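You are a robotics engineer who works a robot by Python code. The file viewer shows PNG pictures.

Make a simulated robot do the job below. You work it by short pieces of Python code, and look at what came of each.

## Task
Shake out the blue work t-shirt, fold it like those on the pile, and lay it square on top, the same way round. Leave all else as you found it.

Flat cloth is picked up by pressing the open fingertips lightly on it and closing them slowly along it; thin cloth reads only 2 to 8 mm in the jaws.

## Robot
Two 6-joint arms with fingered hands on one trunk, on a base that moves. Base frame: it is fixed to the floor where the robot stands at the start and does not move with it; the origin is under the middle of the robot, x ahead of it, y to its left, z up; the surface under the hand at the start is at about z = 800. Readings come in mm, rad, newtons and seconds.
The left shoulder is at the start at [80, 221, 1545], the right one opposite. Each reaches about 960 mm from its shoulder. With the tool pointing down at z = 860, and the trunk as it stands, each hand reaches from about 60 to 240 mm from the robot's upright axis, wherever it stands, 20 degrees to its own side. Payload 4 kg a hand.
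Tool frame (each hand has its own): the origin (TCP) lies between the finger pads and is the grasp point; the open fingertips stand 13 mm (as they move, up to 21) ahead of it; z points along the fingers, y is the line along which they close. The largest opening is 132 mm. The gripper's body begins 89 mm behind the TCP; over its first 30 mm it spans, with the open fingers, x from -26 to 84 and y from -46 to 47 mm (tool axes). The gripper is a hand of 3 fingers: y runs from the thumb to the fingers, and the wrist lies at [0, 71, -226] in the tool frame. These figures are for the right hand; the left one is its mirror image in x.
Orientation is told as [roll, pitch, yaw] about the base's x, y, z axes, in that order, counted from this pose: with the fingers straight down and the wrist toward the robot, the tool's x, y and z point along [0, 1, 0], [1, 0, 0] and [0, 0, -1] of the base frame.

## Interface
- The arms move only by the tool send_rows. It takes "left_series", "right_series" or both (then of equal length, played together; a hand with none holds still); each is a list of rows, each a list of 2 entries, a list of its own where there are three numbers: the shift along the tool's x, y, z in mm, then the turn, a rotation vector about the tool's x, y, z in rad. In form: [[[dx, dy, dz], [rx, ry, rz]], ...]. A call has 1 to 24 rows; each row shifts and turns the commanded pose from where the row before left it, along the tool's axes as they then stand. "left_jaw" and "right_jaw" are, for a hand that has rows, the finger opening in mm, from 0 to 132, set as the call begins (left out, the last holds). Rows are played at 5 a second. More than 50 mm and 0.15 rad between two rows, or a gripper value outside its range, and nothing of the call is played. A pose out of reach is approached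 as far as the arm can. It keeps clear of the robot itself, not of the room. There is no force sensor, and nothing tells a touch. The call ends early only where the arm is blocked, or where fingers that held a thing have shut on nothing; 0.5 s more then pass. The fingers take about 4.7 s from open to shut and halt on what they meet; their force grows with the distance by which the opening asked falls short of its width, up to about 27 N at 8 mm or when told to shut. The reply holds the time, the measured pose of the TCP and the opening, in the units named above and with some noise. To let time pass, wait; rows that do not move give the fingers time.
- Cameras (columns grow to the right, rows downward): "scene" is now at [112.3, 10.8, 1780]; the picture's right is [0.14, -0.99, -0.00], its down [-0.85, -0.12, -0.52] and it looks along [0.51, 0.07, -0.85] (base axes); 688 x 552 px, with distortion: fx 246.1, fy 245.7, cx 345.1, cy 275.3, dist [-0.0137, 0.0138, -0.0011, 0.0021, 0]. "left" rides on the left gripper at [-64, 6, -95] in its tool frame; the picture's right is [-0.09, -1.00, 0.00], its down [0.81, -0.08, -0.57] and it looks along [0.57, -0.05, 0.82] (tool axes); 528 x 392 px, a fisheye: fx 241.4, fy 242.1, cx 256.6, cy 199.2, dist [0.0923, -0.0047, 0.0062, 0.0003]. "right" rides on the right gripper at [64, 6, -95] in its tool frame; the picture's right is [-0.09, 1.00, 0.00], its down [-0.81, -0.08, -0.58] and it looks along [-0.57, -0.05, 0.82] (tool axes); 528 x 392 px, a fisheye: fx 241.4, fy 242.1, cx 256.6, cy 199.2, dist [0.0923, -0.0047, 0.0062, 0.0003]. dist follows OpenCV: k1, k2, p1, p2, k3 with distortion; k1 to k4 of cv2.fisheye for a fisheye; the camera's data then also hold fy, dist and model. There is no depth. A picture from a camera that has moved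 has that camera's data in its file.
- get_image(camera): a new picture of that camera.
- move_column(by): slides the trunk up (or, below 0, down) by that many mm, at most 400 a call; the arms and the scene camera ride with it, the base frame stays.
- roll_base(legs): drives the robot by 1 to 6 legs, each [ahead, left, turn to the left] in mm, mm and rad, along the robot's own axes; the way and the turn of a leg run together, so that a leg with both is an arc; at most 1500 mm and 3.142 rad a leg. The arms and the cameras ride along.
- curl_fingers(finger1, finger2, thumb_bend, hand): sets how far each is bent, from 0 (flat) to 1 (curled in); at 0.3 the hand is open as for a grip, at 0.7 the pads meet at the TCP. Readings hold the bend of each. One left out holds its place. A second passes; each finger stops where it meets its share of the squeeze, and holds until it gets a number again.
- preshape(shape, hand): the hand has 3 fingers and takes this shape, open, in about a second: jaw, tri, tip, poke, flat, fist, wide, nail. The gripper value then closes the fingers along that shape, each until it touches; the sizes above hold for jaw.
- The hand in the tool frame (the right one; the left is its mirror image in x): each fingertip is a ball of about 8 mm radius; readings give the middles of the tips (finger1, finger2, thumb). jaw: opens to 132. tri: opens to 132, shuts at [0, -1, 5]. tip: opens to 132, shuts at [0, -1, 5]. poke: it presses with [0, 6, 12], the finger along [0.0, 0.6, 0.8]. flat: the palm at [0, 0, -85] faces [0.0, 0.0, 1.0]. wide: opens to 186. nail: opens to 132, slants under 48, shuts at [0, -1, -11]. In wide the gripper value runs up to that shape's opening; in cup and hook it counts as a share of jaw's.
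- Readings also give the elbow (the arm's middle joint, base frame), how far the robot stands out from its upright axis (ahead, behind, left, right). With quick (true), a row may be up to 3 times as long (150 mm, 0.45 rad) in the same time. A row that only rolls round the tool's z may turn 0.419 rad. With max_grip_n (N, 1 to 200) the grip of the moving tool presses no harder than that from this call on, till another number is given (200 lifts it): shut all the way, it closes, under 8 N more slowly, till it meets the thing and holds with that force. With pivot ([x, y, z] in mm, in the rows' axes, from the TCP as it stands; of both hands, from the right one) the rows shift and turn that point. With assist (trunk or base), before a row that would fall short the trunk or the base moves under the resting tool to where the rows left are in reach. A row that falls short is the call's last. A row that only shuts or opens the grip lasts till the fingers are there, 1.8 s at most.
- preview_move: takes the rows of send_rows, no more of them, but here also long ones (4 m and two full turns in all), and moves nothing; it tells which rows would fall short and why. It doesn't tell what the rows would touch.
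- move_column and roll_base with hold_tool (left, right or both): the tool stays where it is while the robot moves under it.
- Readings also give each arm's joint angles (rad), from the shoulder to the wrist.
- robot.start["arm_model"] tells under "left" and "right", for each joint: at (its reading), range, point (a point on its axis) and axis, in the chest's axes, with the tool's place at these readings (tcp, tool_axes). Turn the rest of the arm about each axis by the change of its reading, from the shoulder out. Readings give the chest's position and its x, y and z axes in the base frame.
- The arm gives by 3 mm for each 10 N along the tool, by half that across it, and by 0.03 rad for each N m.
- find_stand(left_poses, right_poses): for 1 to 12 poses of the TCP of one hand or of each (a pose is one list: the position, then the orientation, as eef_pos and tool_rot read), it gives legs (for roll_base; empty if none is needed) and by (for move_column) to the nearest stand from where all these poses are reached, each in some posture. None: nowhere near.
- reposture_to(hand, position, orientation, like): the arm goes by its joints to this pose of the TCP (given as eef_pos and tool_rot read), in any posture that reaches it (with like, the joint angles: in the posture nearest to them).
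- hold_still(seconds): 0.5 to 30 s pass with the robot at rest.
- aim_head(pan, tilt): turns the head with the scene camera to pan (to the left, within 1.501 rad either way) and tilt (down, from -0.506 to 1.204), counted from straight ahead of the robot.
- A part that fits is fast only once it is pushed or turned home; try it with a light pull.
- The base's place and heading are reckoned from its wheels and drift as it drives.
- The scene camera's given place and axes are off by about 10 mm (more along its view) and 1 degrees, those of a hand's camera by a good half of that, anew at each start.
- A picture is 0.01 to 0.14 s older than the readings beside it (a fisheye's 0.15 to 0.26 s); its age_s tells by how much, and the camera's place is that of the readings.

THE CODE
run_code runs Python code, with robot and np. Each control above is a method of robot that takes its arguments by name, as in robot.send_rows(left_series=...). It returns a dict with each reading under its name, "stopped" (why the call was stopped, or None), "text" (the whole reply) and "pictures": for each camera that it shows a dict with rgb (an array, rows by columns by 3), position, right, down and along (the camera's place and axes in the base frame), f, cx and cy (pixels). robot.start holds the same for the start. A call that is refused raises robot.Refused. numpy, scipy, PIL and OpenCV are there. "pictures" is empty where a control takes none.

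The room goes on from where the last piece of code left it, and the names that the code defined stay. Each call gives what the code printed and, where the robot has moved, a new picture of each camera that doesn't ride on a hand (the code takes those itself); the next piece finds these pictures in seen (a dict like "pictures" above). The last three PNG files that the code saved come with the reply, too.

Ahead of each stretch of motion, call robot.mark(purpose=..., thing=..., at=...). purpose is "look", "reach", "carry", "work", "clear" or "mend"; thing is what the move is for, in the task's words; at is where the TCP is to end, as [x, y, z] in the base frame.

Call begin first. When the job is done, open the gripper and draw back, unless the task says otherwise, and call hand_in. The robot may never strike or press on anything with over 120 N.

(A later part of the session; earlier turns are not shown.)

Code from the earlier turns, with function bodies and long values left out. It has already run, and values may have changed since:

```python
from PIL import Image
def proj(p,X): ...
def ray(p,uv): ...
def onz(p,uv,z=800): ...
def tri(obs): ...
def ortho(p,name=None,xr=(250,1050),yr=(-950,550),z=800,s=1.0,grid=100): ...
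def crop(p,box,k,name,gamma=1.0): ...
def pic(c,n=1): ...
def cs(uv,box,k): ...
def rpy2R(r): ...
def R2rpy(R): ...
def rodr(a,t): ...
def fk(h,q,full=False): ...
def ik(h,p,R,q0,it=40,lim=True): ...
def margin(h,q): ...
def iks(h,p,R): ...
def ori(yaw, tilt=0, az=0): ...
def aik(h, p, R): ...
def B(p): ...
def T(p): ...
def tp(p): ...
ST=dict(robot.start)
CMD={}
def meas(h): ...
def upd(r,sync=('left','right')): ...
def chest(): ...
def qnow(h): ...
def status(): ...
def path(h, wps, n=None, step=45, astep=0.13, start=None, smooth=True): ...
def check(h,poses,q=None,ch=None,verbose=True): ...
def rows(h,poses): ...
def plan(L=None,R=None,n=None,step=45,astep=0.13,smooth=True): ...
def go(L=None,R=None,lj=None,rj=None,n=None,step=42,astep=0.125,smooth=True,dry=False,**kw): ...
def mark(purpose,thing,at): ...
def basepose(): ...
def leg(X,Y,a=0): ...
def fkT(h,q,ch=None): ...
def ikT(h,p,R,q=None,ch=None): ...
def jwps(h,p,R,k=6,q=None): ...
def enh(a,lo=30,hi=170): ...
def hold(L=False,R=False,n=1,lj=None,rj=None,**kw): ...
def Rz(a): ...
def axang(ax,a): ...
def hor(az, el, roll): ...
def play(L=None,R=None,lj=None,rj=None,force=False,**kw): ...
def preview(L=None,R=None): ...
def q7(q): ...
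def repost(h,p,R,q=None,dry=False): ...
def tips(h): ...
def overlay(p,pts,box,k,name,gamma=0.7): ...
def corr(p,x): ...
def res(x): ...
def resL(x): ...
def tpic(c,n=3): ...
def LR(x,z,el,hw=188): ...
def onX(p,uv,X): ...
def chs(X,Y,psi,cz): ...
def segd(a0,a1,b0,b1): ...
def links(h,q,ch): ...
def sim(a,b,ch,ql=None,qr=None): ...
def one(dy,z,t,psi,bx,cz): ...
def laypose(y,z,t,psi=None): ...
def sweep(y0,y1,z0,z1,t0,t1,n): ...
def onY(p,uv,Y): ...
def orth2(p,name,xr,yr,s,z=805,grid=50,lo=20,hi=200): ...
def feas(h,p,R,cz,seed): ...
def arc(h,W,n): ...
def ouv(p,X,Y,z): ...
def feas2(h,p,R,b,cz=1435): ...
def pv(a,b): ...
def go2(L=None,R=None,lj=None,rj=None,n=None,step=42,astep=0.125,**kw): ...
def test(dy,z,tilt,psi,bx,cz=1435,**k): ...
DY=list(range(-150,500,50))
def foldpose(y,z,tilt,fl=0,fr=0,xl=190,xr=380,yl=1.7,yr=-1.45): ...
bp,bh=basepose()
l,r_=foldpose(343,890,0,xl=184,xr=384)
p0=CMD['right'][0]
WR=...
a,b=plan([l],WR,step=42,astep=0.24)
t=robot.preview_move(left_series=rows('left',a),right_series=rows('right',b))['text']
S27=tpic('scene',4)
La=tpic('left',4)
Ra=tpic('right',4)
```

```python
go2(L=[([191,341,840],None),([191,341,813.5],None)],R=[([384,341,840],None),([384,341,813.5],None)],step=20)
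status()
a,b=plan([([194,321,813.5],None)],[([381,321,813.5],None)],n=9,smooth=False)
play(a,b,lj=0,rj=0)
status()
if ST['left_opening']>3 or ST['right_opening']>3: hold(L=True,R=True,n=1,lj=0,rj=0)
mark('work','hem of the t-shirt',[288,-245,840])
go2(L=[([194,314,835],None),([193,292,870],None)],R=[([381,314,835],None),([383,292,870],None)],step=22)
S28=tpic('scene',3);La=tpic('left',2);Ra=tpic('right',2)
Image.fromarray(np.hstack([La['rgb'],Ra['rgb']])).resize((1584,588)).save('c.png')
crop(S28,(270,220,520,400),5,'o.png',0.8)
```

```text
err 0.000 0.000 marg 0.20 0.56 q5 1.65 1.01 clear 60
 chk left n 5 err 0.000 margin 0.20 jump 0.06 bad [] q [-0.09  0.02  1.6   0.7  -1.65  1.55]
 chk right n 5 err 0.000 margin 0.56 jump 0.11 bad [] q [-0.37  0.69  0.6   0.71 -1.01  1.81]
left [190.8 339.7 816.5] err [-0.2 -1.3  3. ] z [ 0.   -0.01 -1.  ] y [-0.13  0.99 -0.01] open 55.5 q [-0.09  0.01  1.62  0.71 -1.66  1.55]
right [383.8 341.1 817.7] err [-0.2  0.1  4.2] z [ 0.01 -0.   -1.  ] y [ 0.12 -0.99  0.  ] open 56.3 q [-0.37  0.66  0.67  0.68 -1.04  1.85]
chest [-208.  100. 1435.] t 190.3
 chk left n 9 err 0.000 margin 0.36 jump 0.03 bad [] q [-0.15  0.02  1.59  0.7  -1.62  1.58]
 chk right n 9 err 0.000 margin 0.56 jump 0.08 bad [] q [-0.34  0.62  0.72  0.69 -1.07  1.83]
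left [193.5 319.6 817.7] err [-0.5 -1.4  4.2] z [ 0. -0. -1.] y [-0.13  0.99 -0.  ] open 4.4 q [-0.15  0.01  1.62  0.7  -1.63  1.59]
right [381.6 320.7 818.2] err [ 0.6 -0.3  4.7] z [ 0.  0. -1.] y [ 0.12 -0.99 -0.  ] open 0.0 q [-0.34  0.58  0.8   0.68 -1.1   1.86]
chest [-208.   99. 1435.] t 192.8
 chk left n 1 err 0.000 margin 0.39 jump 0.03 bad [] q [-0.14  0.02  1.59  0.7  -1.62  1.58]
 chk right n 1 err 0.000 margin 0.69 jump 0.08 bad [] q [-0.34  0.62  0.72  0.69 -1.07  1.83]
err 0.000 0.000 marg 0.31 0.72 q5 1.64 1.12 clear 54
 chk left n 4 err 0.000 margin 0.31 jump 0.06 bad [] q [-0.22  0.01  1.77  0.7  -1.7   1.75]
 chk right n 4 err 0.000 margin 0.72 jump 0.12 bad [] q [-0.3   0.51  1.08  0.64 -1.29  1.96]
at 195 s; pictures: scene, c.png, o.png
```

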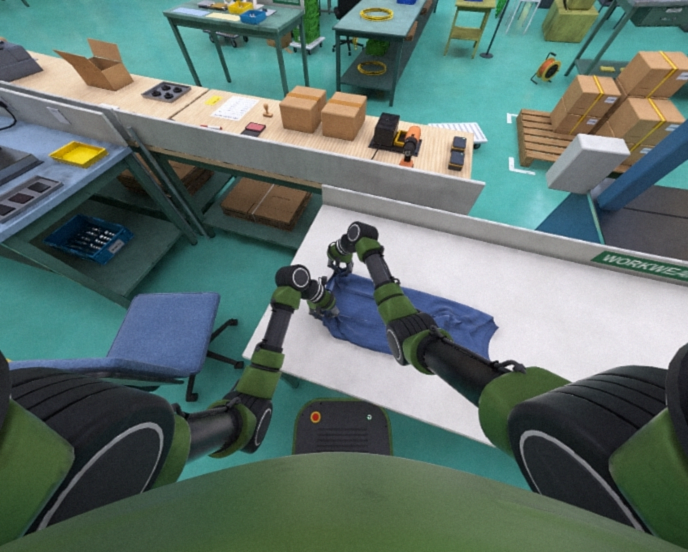

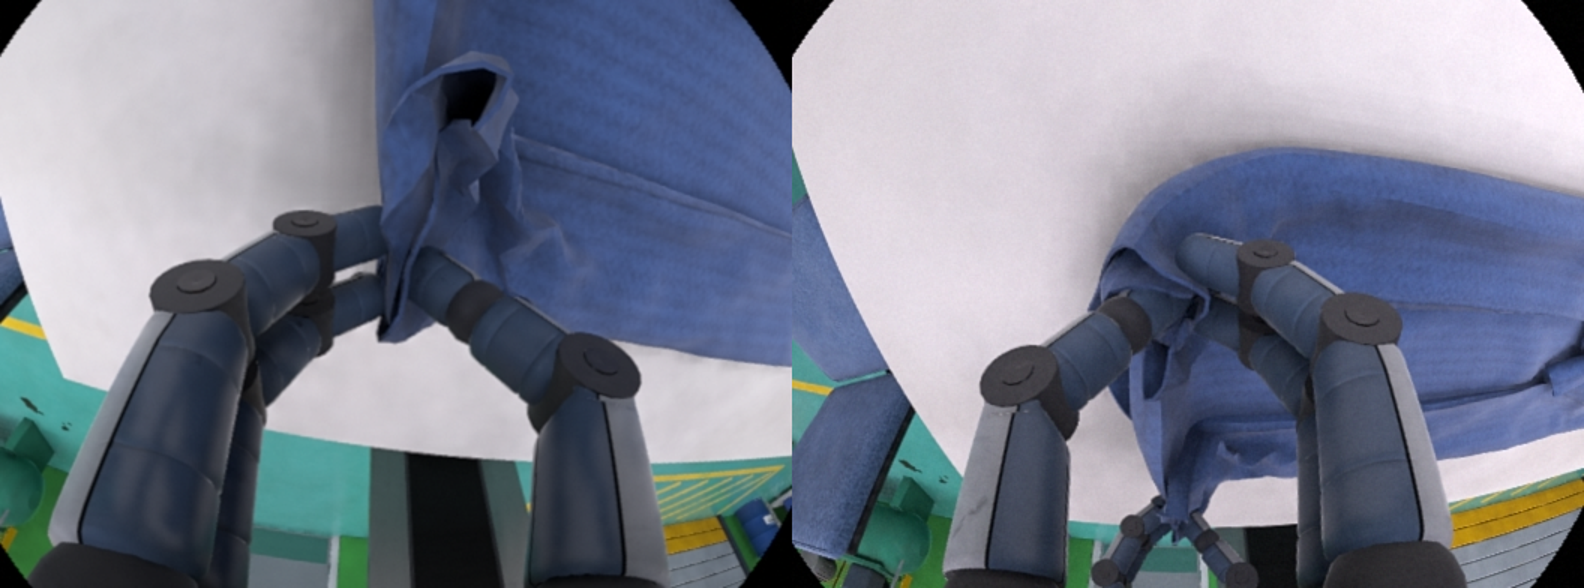

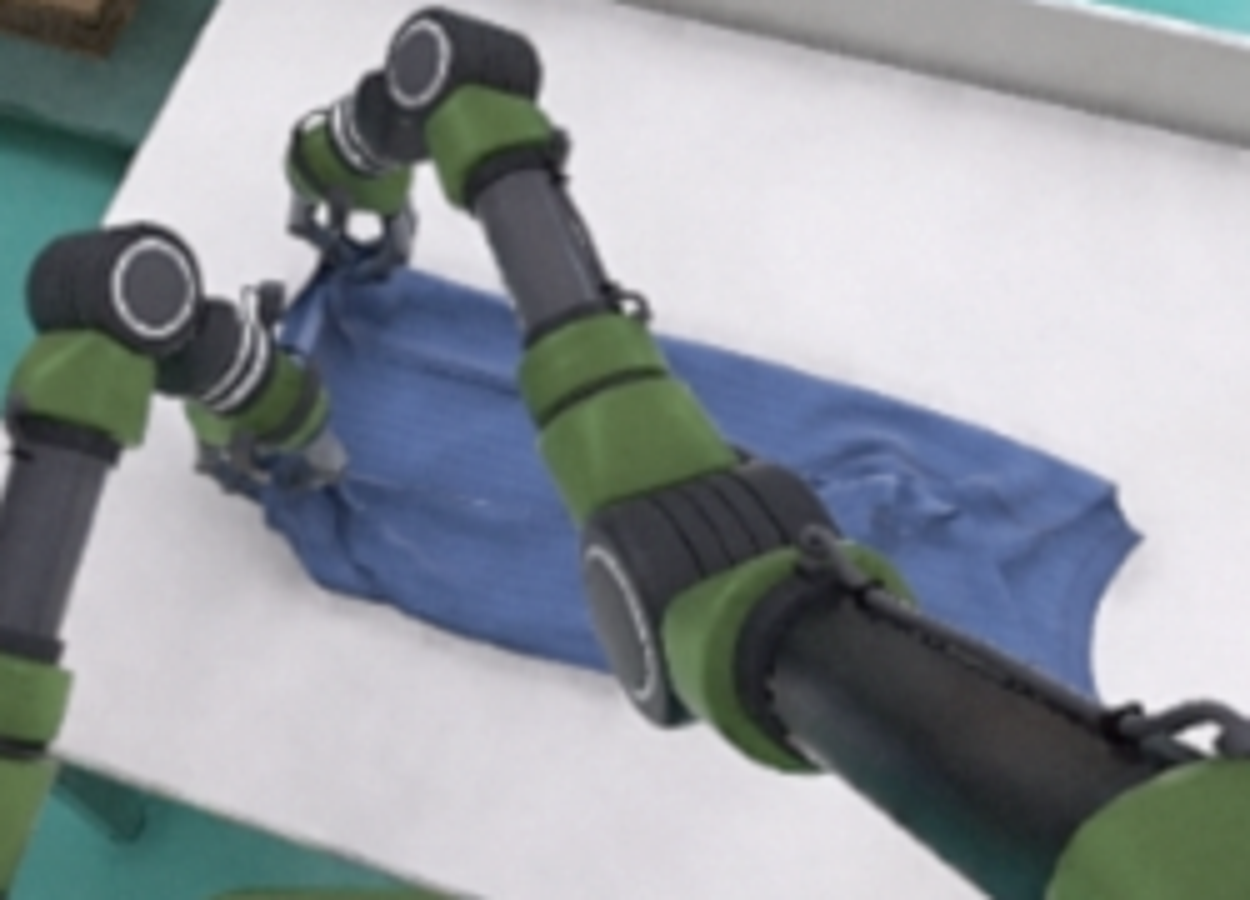

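```python
Ra=tpic('right',6);La=tpic('left',6)
q=dict(Ra);q['rgb']=enh(Ra['rgb'],10,170);crop(q,(170,80,380,392),4,'r.png')
q=dict(La);q['rgb']=enh(La['rgb'],10,170);crop(q,(190,0,420,270),4,'l.png')
status()
```

```text
left [192.1 290.7 870.6] err [-0.9 -1.3  0.6] z [-0. -0. -1.] y [-0.13  0.99 -0.  ] open 3.8 q [-0.23 -0.    1.79  0.7  -1.7   1.76]
right [381.4 290.5 870.4] err [-1.6 -1.5  0.4] z [ 0.  0. -1.] y [ 0.12 -0.99 -0.  ] open 0.0 q [-0.3   0.48  1.14  0.64 -1.31  1.97]
chest [-206.  100. 1435.] t 195.0
at 195 s; pictures: r.png, l.png
```

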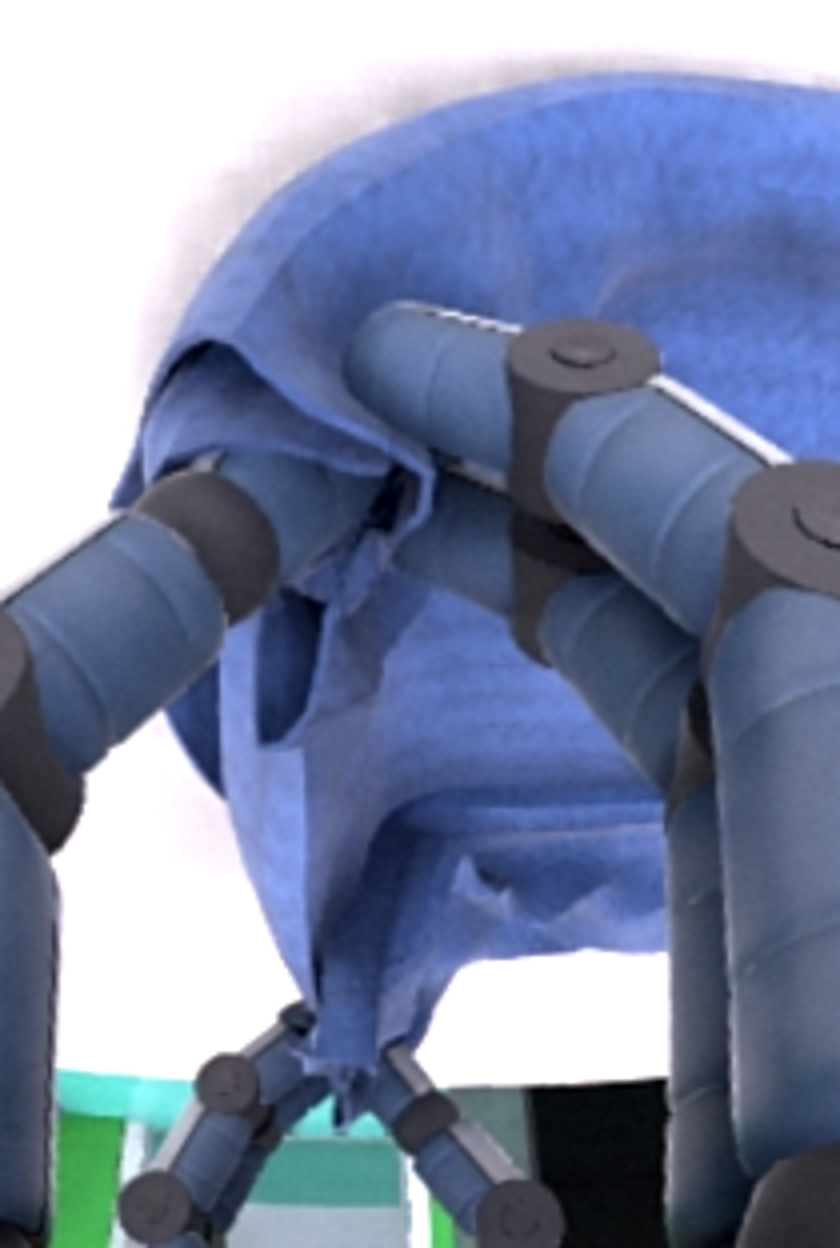

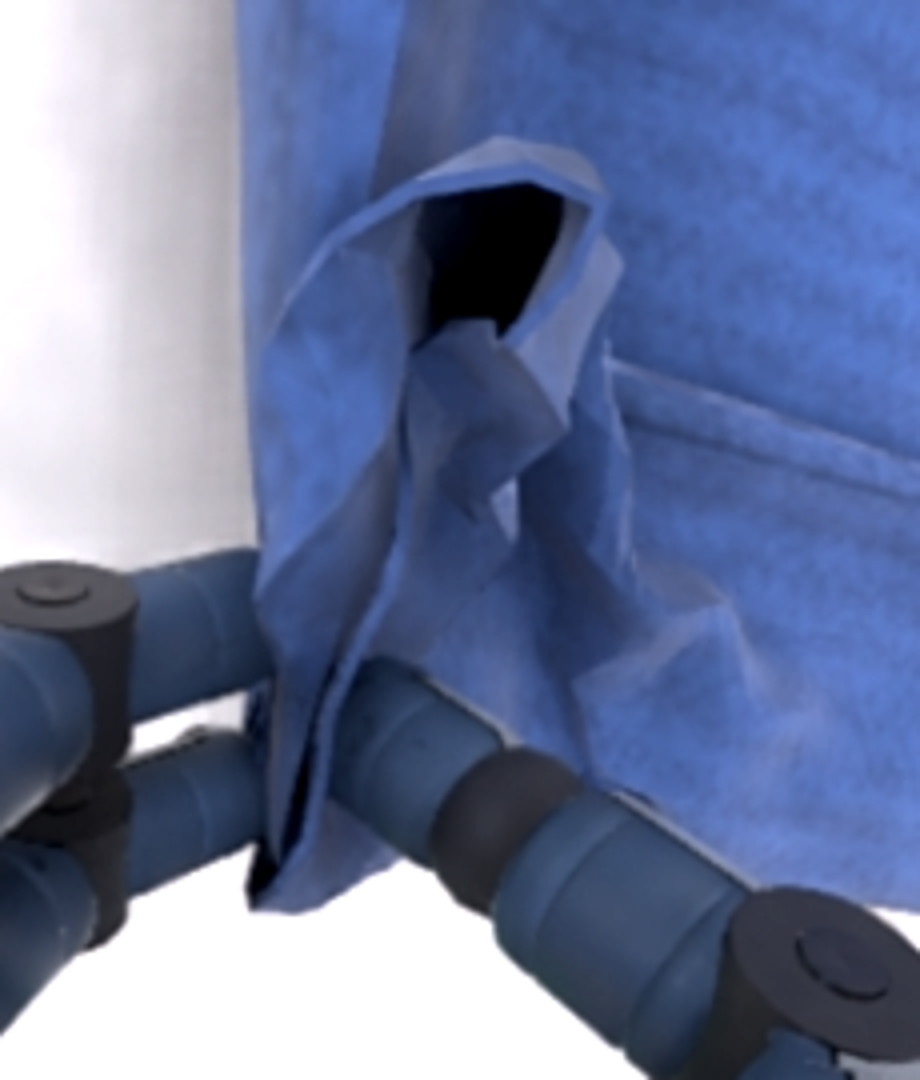

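```python
def fp(y,z,tl,tr,fl,fr,xl=192,xr=386):
    return (np.array([xl,y,z],float),axang([1,0,0],tl)@ori(1.7,fl)),(np.array([xr,y,z],float),axang([1,0,0],tr)@ori(-1.45,fr))
def two(seq,n=None,**k):
    W=[fp(*s) for s in seq];return plan([w[0] for w in W],[w[1] for w in W],n=n,**k)
a,b=two([(190,972,0,0.2,0.25,0.15),(85,1075,-0.05,0.35,0.52,0.32)],step=32)
s,Q=sim(a,b,chest());print(s)
# look ahead: base shift and second half
ch2=chs(bp[0],bp[1]-340,bh,1435)
W0=fp(85,1075,-0.05,0.35,0.52,0.32)
print(test(325,1075,0,bh,bp[0],fl=.52,fr=.32))
for y,z,tl,tr,fl,fr in [(85,1075,-0.05,0.35,0.52,0.32),(25,1088,0.05,0.4,0.55,0.32),(-115,965,0.2,0.5,0.25,0.15),(-252,850,0.25,0.55,0,0)]:
    l,r_=fp(y,z,tl,tr,fl,fr);s2,Q=sim([l],[r_],ch2,Q['left'],Q['right']);print(y,s2)
assert pv(a,b)
play(a,b);status()
S29=tpic('scene',3);crop(S29,(270,170,560,420),4.5,'o.png',0.8)
```

```text
err 0.000 0.000 marg 0.26 0.32 q5 1.42 1.33 clear 58
  74
85 err 0.000 0.000 marg 0.05 0.85 q5 1.96 1.15 clear 91
25 err 0.000 0.000 marg 0.14 0.77 q5 1.86 1.23 clear 92
-115 err 0.000 0.000 marg 0.37 0.66 q5 1.64 1.35 clear 76
-252 err 0.000 0.000 marg 0.60 0.39 q5 1.41 1.61 clear 67
 chk left n 11 err 0.000 margin 0.26 jump 0.08 bad [] q [-0.85  0.01  2.3   0.34 -1.42  2.19]
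 chk right n 11 err 0.000 margin 0.32 jump 0.14 bad [] q [ 0.21  0.17  2.06  1.01 -1.68  1.89]
left [ 190.7   84.4 1074.8] err [-1.3 -0.6 -0.2] z [ 0.49 -0.05 -0.87] y [-0.11  0.99 -0.11] open 3.8 q [-0.86 -0.    2.31  0.34 -1.42  2.19]
right [ 384.7   82.8 1075.7] err [-1.3 -2.2  0.7] z [ 0.31  0.33 -0.89] y [ 0.12 -0.94 -0.31] open 0.0 q [ 0.22  0.16  2.08  1.01 -1.69  1.89]
chest [-206.   99. 1435.] t 198.7
at 199 s; pictures: scene, o.png
```

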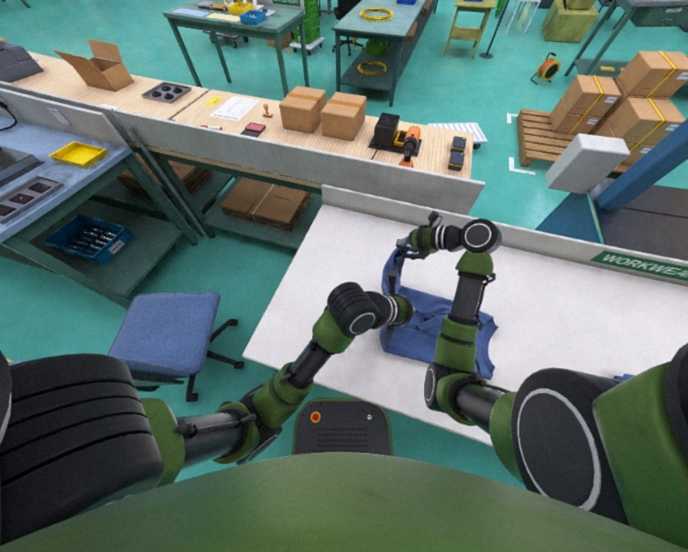

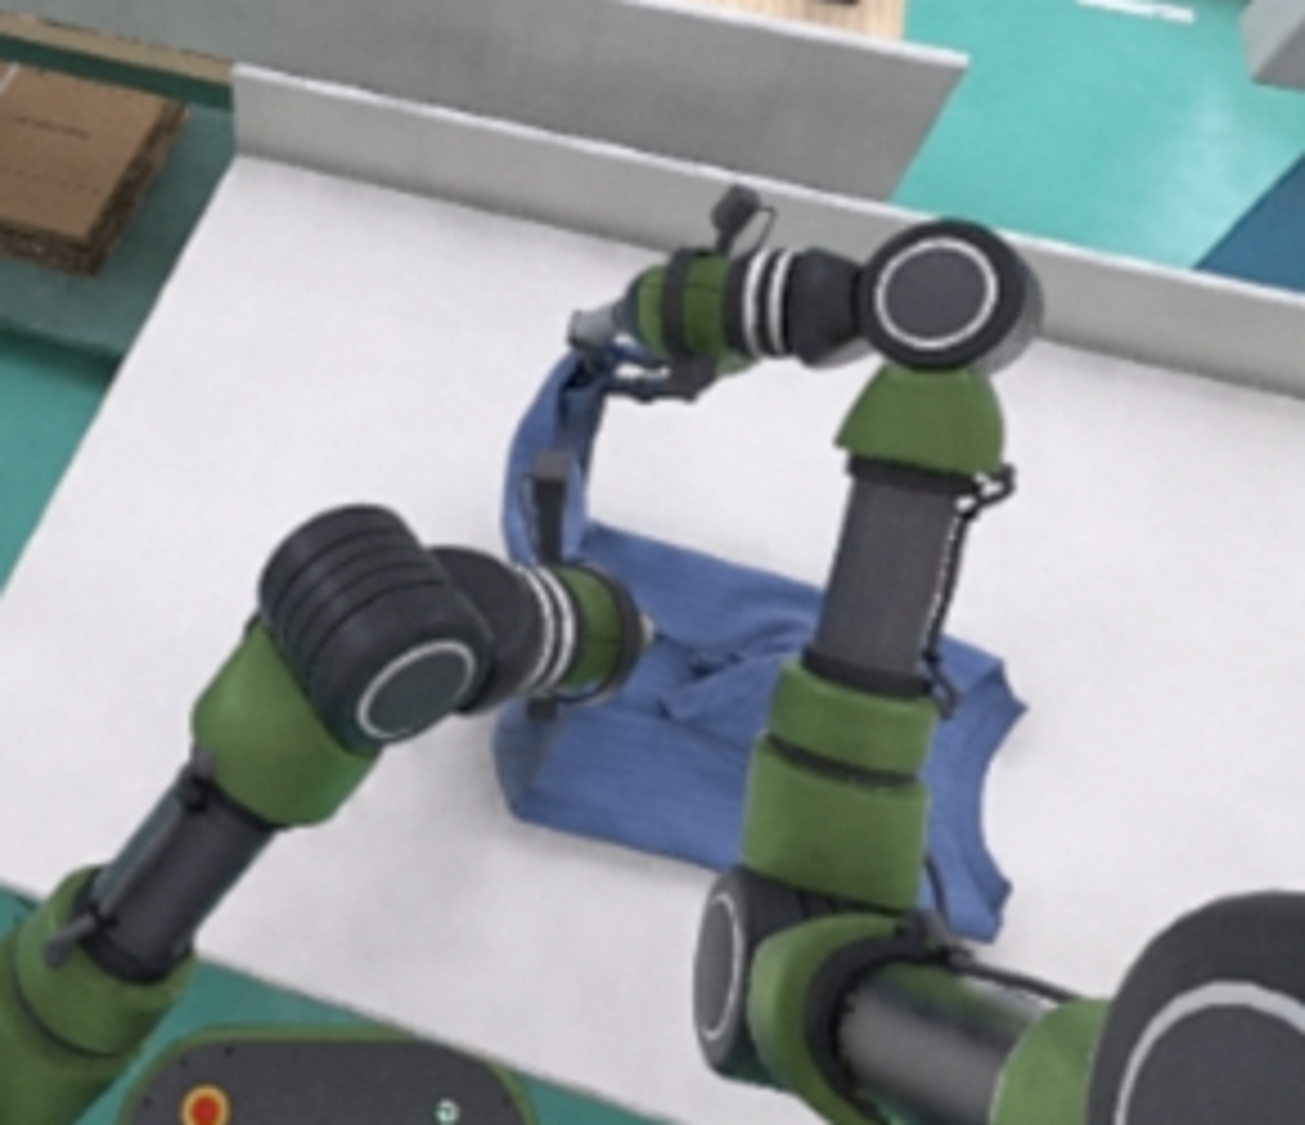

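```python
mark('work','hem of the t-shirt',[288,-250,850])
r=upd(robot.roll_base(legs=[leg(bp[0],bp[1]-320,bh)],hold_tool='both'));bp,bh=basepose();print(bp,bh,r['text'][:80]);status()
S30=tpic('scene',4);crop(S30,(220,170,510,420),4.5,'c.png',0.8)
orth2(S30,'o.png',(-60,520),(-400,300),1.7,z=810,lo=30,hi=190);
```

```text
[-202.71201931 -221.1484988 ] 0.2954 t: 206.1
left_eef_pos: [481.2, 53.0, 1075.2]
left_tool_rot: [-0.508, 0.115, 1.86
left [ 194.    83.5 1075.2] err [0. 0. 0.] z [ 0.49 -0.05 -0.87] y [-0.11  0.99 -0.11] open 3.8 q [ 0.22 -0.02  2.34  1.04 -1.94  1.6 ]
right [ 387.8   81.3 1074.9] err [0. 0. 0.] z [ 0.31  0.33 -0.89] y [ 0.11 -0.95 -0.31] open 0.0 q [-0.44  0.48  1.61  0.6  -1.19  2.15]
chest [-204. -220. 1435.] t 206.1
at 206 s; pictures: scene, c.png, o.png
```

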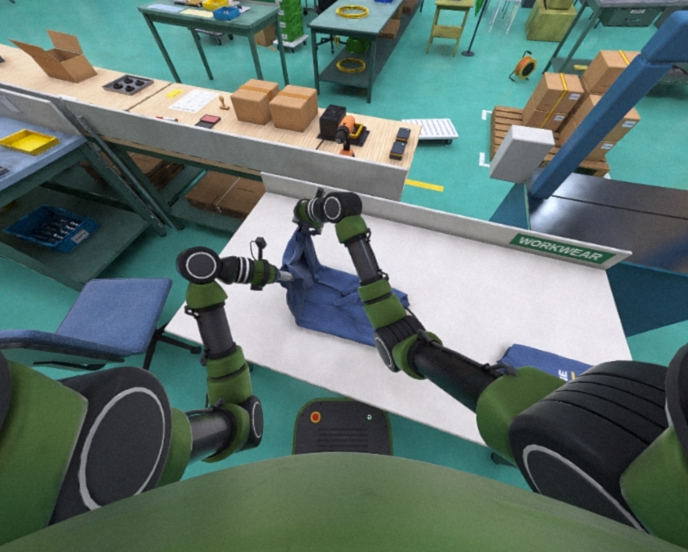

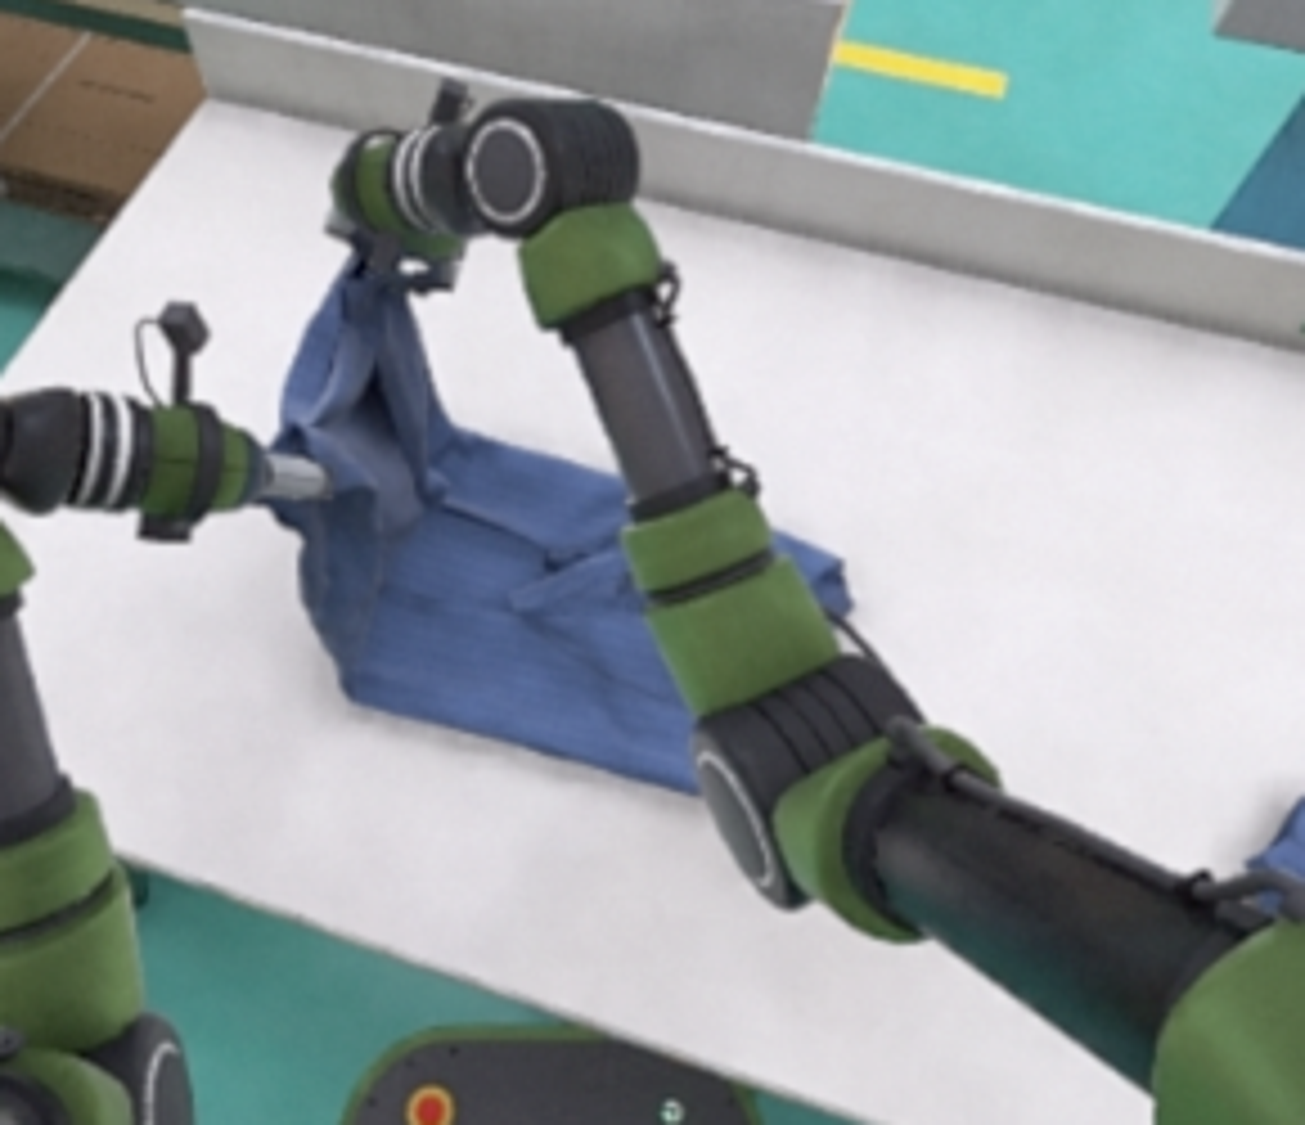

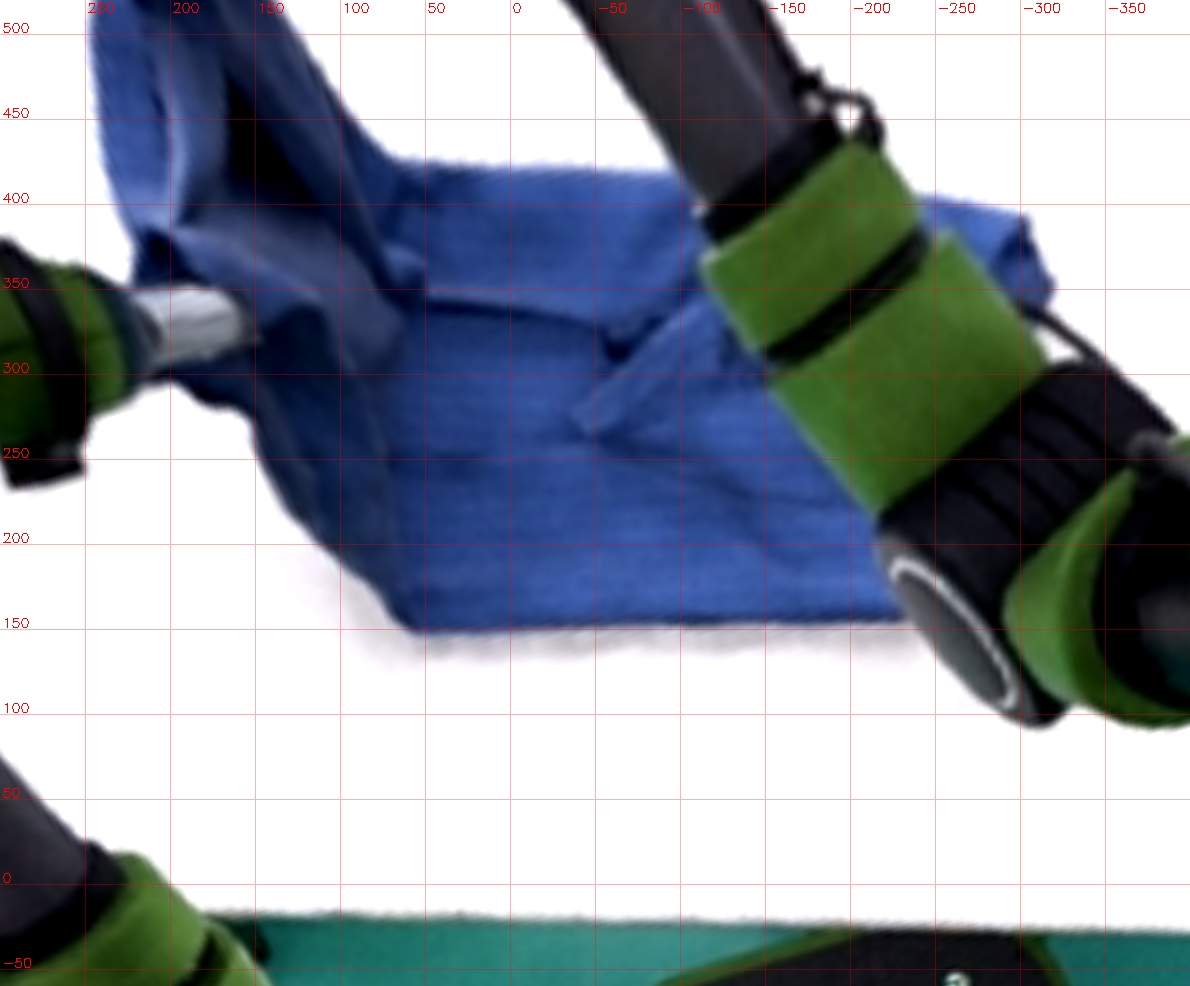

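```python
a,b=two([(25,1088,0.05,0.4,0.55,0.32,190,386),(-110,975,0.2,0.5,0.25,0.15,190,384),(-236,862,0.3,0.55,0,0,190,380)],step=30)
print(sim(a,b,chest())[0]);assert pv(a,b)
play(a,b);status()
S31=tpic('scene',4);La=tpic('left',3);Ra=tpic('right',3)
Image.fromarray(np.hstack([La['rgb'],Ra['rgb']])).resize((1584,588)).save('c.png')
orth2(S31,'o.png',(-60,520),(-400,300),1.7,z=815,lo=30,hi=190);
```

```text
err 0.000 0.000 marg 0.10 0.37 q5 1.46 1.21 clear 56
 chk left n 16 err 0.000 margin 0.10 jump 0.11 bad [] q [-0.88  0.19  1.56  0.28 -1.46  2.28]
 chk right n 16 err 0.000 margin 0.37 jump 0.08 bad [] q [ 0.3   0.22  1.29  1.24 -1.63  1.41]
left [ 189.3 -237.1  861.7] err [-0.7 -1.1 -0.3] z [ 0.    0.3  -0.96] y [-0.13  0.95  0.29] open 4.3 q [-0.88  0.18  1.58  0.27 -1.46  2.29]
right [ 380.1 -236.7  861.8] err [ 0.1 -0.7 -0.2] z [-0.    0.52 -0.85] y [ 0.12 -0.85 -0.52] open 0.0 q [ 0.3   0.21  1.31  1.24 -1.64  1.42]
chest [-204. -222. 1435.] t 209.8
at 210 s; pictures: scene, c.png, o.png
```

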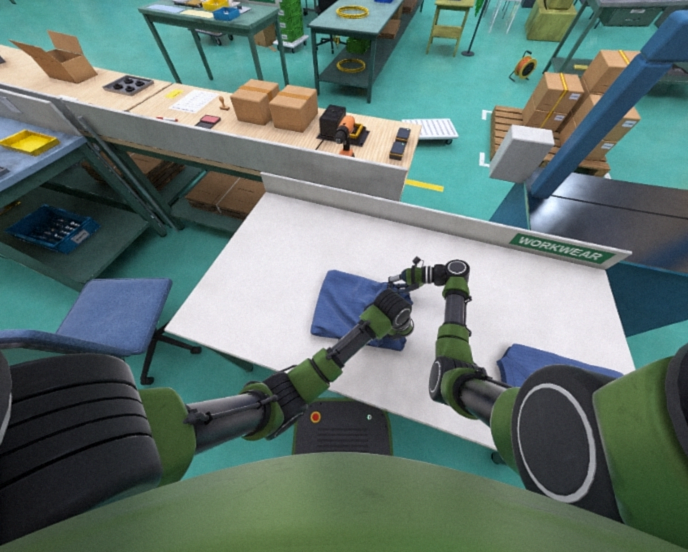

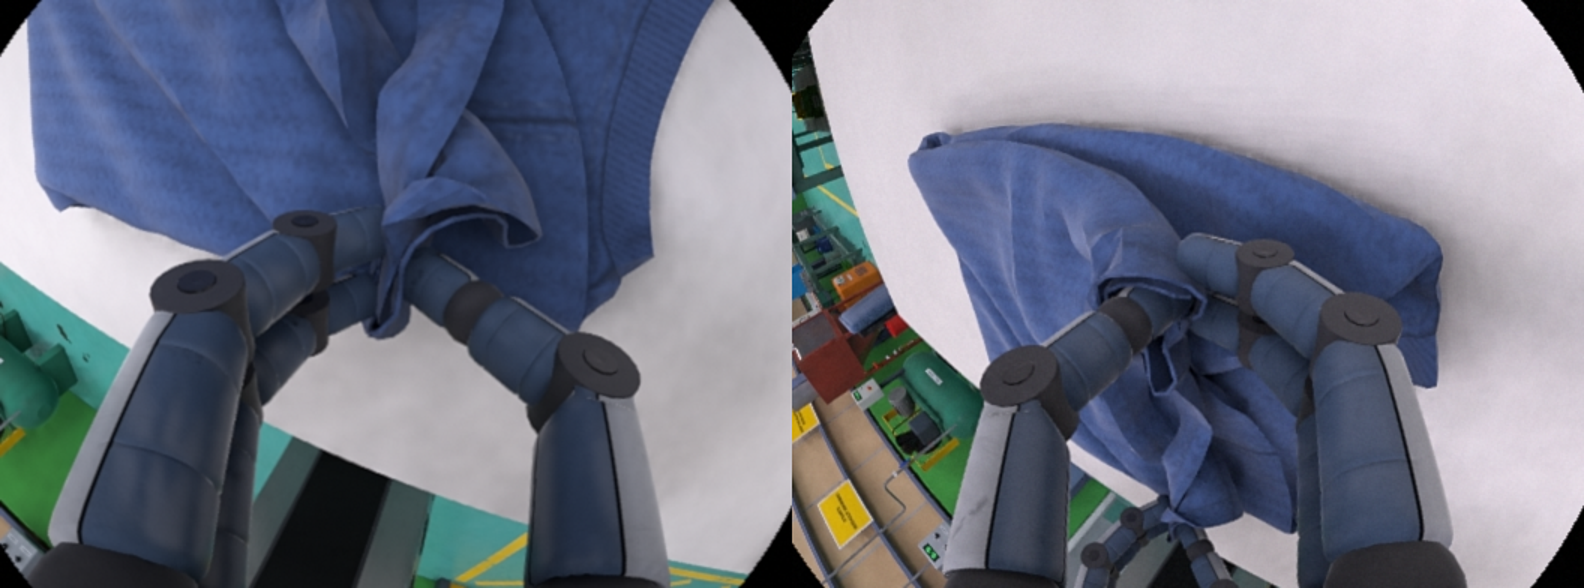

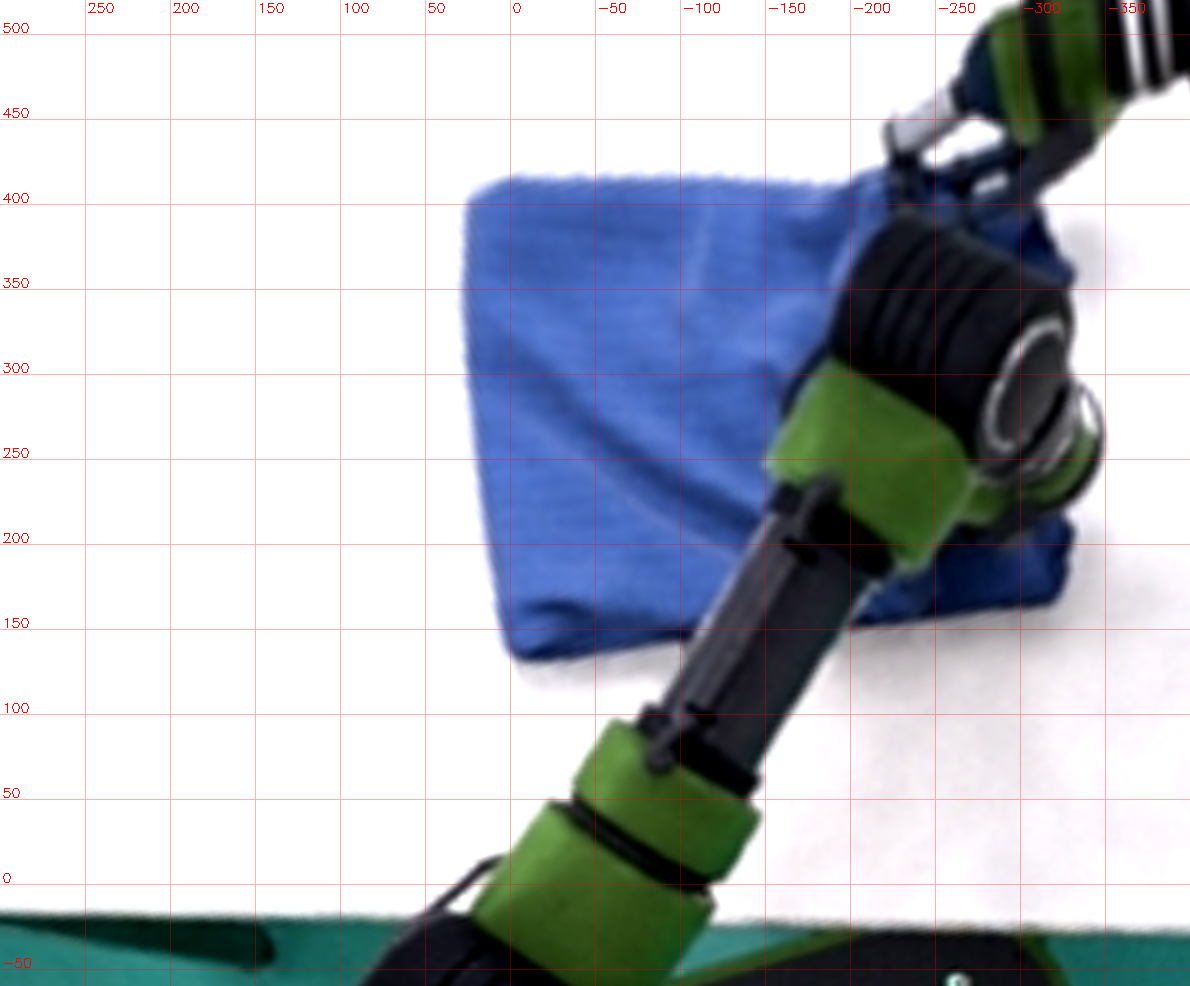

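```python
(l1,r1),(l2,r2)=fp(-238,868,0.3,0.55,0,0,190,380),fp(-243,839,0.3,0.55,0,0,190,378)
go2(L=[l1,l2],R=[(np.array([380,-246,876.]),r1[1]),(np.array([378,-264,842.]),r2[1])],n=5)
S32=tpic('scene',2)
mark('clear','hem of the t-shirt',[285,-290,900])
hold(L=True,R=True,n=1,lj=32,rj=32)
l3,r3=fp(-285,905,0.22,0.25,0,0,192,376)
go2(L=[([190,-254,858],None),l3],R=[([378,-278,858],None),r3],step=24)
status()
S33=tpic('scene',4);La=tpic('left',4);Ra=tpic('right',4)
Image.fromarray(np.hstack([La['rgb'],Ra['rgb']])).resize((1584,588)).save('c.png')
orth2(S33,'o.png',(80,480),(-400,100),2,z=815,lo=30,hi=190);
orth2(Ra,'r.png',(100,450),(-380,80),2.8,z=815,lo=10,hi=190);
```

```text
err 0.000 0.000 marg 0.53 0.33 q5 1.39 1.65 clear 57
 chk left n 5 err 0.000 margin 0.53 jump 0.03 bad [] q [-0.89  0.2   1.48  0.28 -1.39  2.27]
 chk right n 5 err 0.000 margin 0.33 jump 0.05 bad [] q [ 0.36  0.23  1.22  1.23 -1.67  1.34]
 chk left n 1 err 0.000 margin 0.62 jump 0.01 bad [] q [-0.89  0.2   1.49  0.28 -1.39  2.27]
 chk right n 1 err 0.000 margin 0.34 jump 0.02 bad [] q [ 0.36  0.23  1.22  1.23 -1.67  1.34]
err 0.000 0.000 marg 0.51 0.25 q5 1.41 1.70 clear 16
 chk left n 5 err 0.000 margin 0.51 jump 0.03 bad [] q [-0.92  0.25  1.6   0.33 -1.5   2.36]
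 chk right n 5 err 0.000 margin 0.25 jump 0.11 bad [] q [ 0.29  0.2   1.58  0.96 -1.76  1.65]
left [ 191.3 -286.   904.8] err [-0.7 -1.  -0.2] z [-0.    0.22 -0.98] y [-0.13  0.97  0.22] open 32.2 q [-0.94  0.25  1.61  0.32 -1.5   2.37]
right [ 376.1 -285.7  904.1] err [ 0.1 -0.7 -0.9] z [ 0.    0.25 -0.97] y [ 0.12 -0.96 -0.25] open 32.6 q [ 0.29  0.18  1.59  0.97 -1.76  1.64]
chest [-204. -223. 1435.] t 215.4
at 215 s; pictures: scene, c.png, o.png, r.png
```

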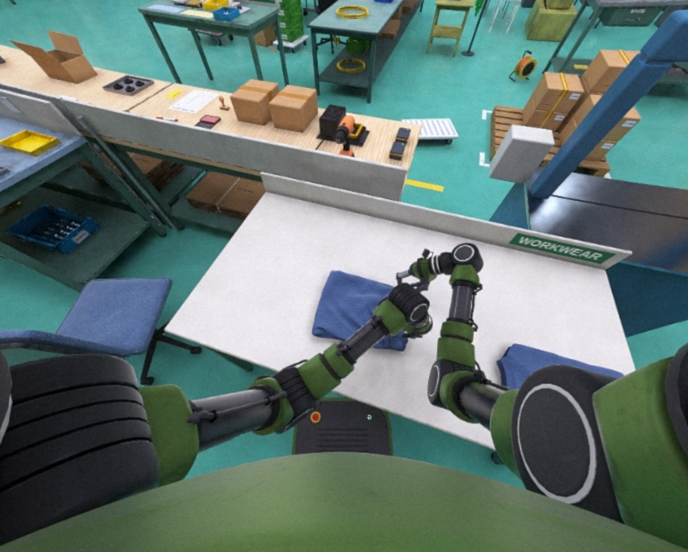

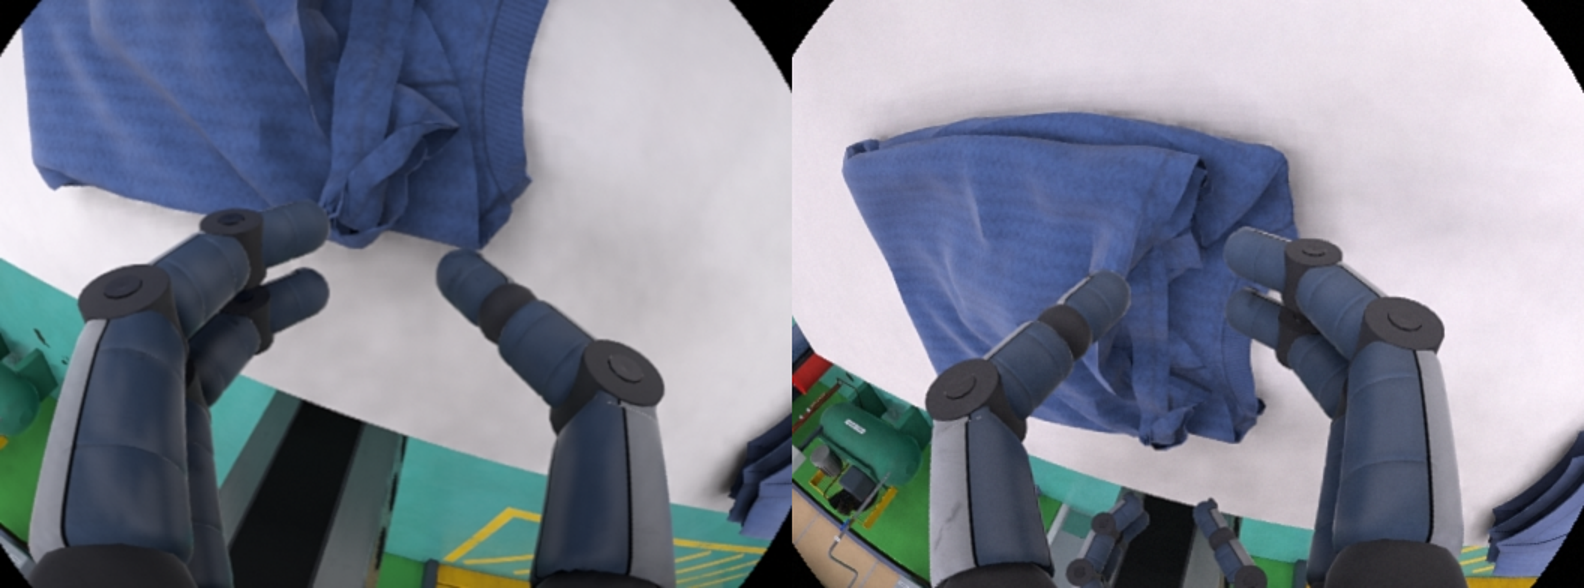

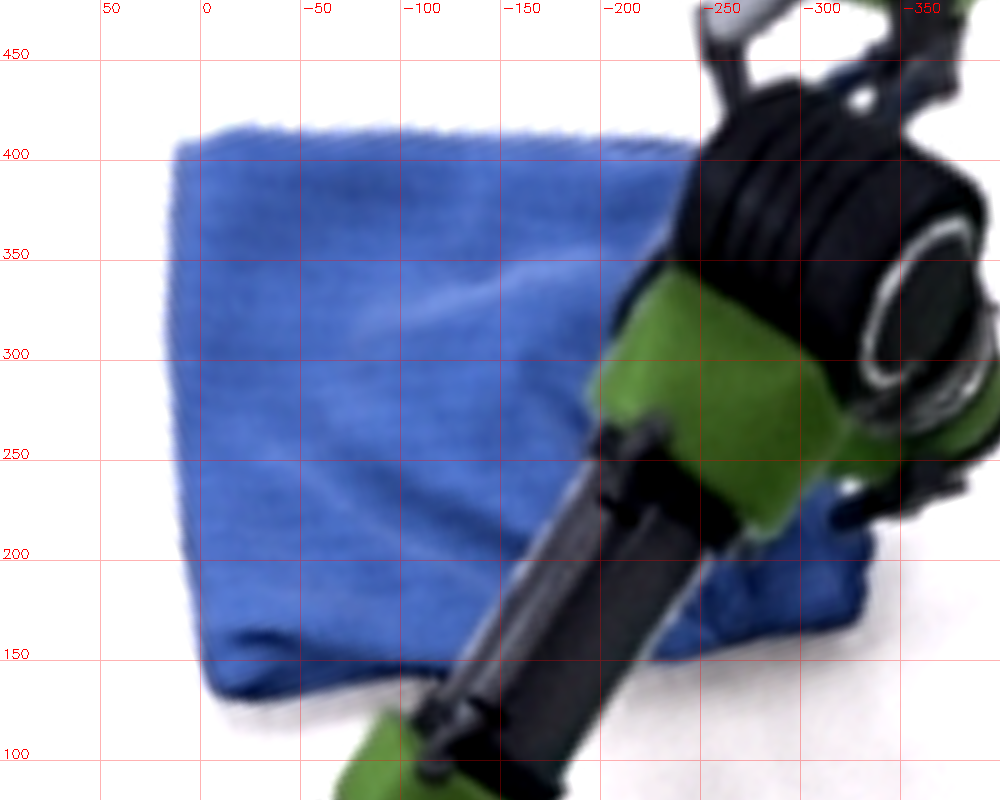

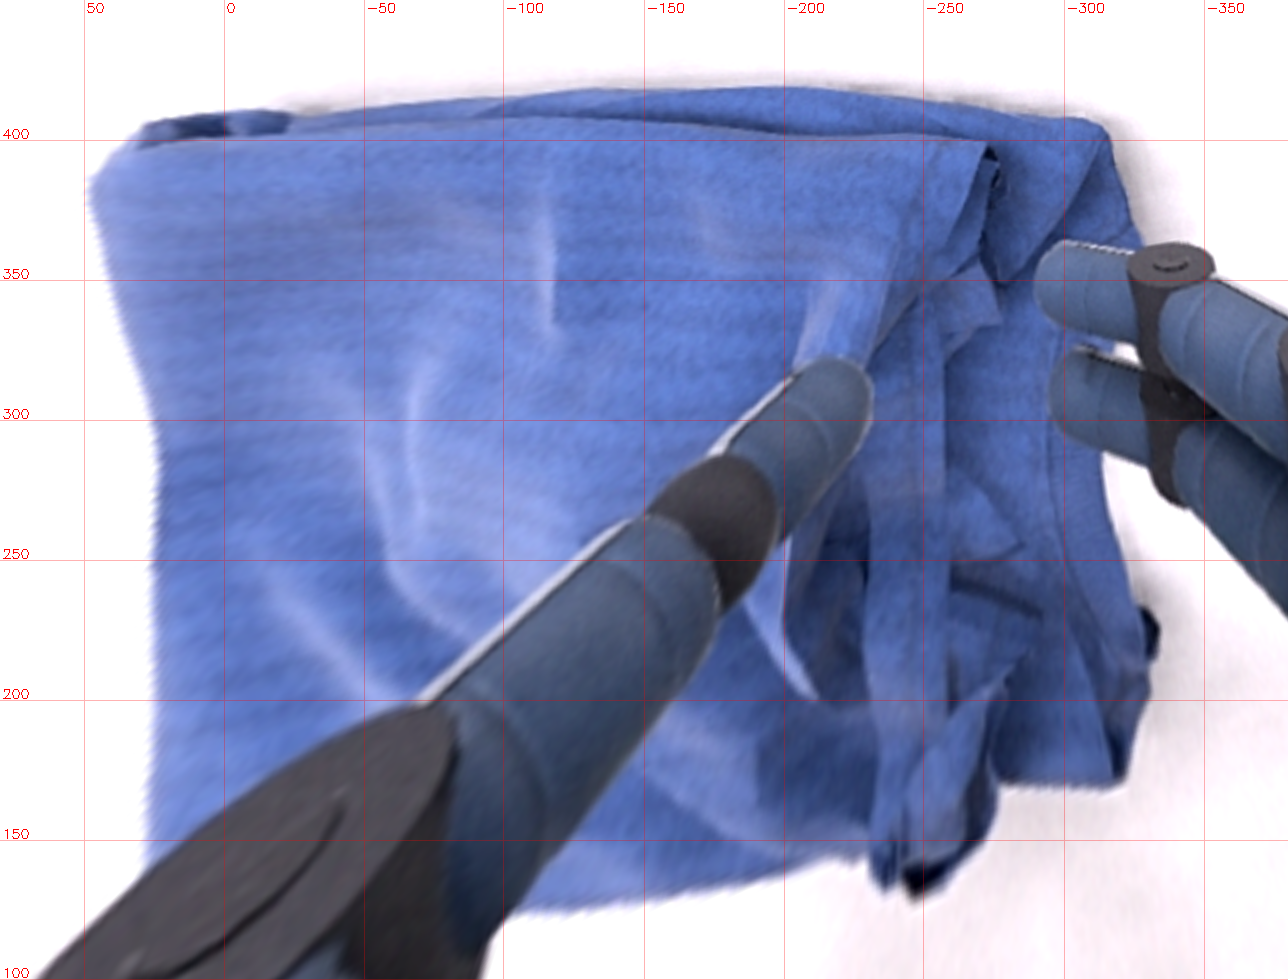

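```python
La=tpic('left',6);Ra=tpic('right',6)
orth2(La,'l.png',(120,300),(-370,-130),5,z=815,lo=10,hi=190,grid=25);
orth2(Ra,'r.png',(120,430),(-370,-130),4,z=815,lo=10,hi=170,grid=25);
def obs(p,X,Y,z=815): return (p,proj(p,[X,Y,z])[0])
```

```text
at 215 s; pictures: l.png, r.png
```

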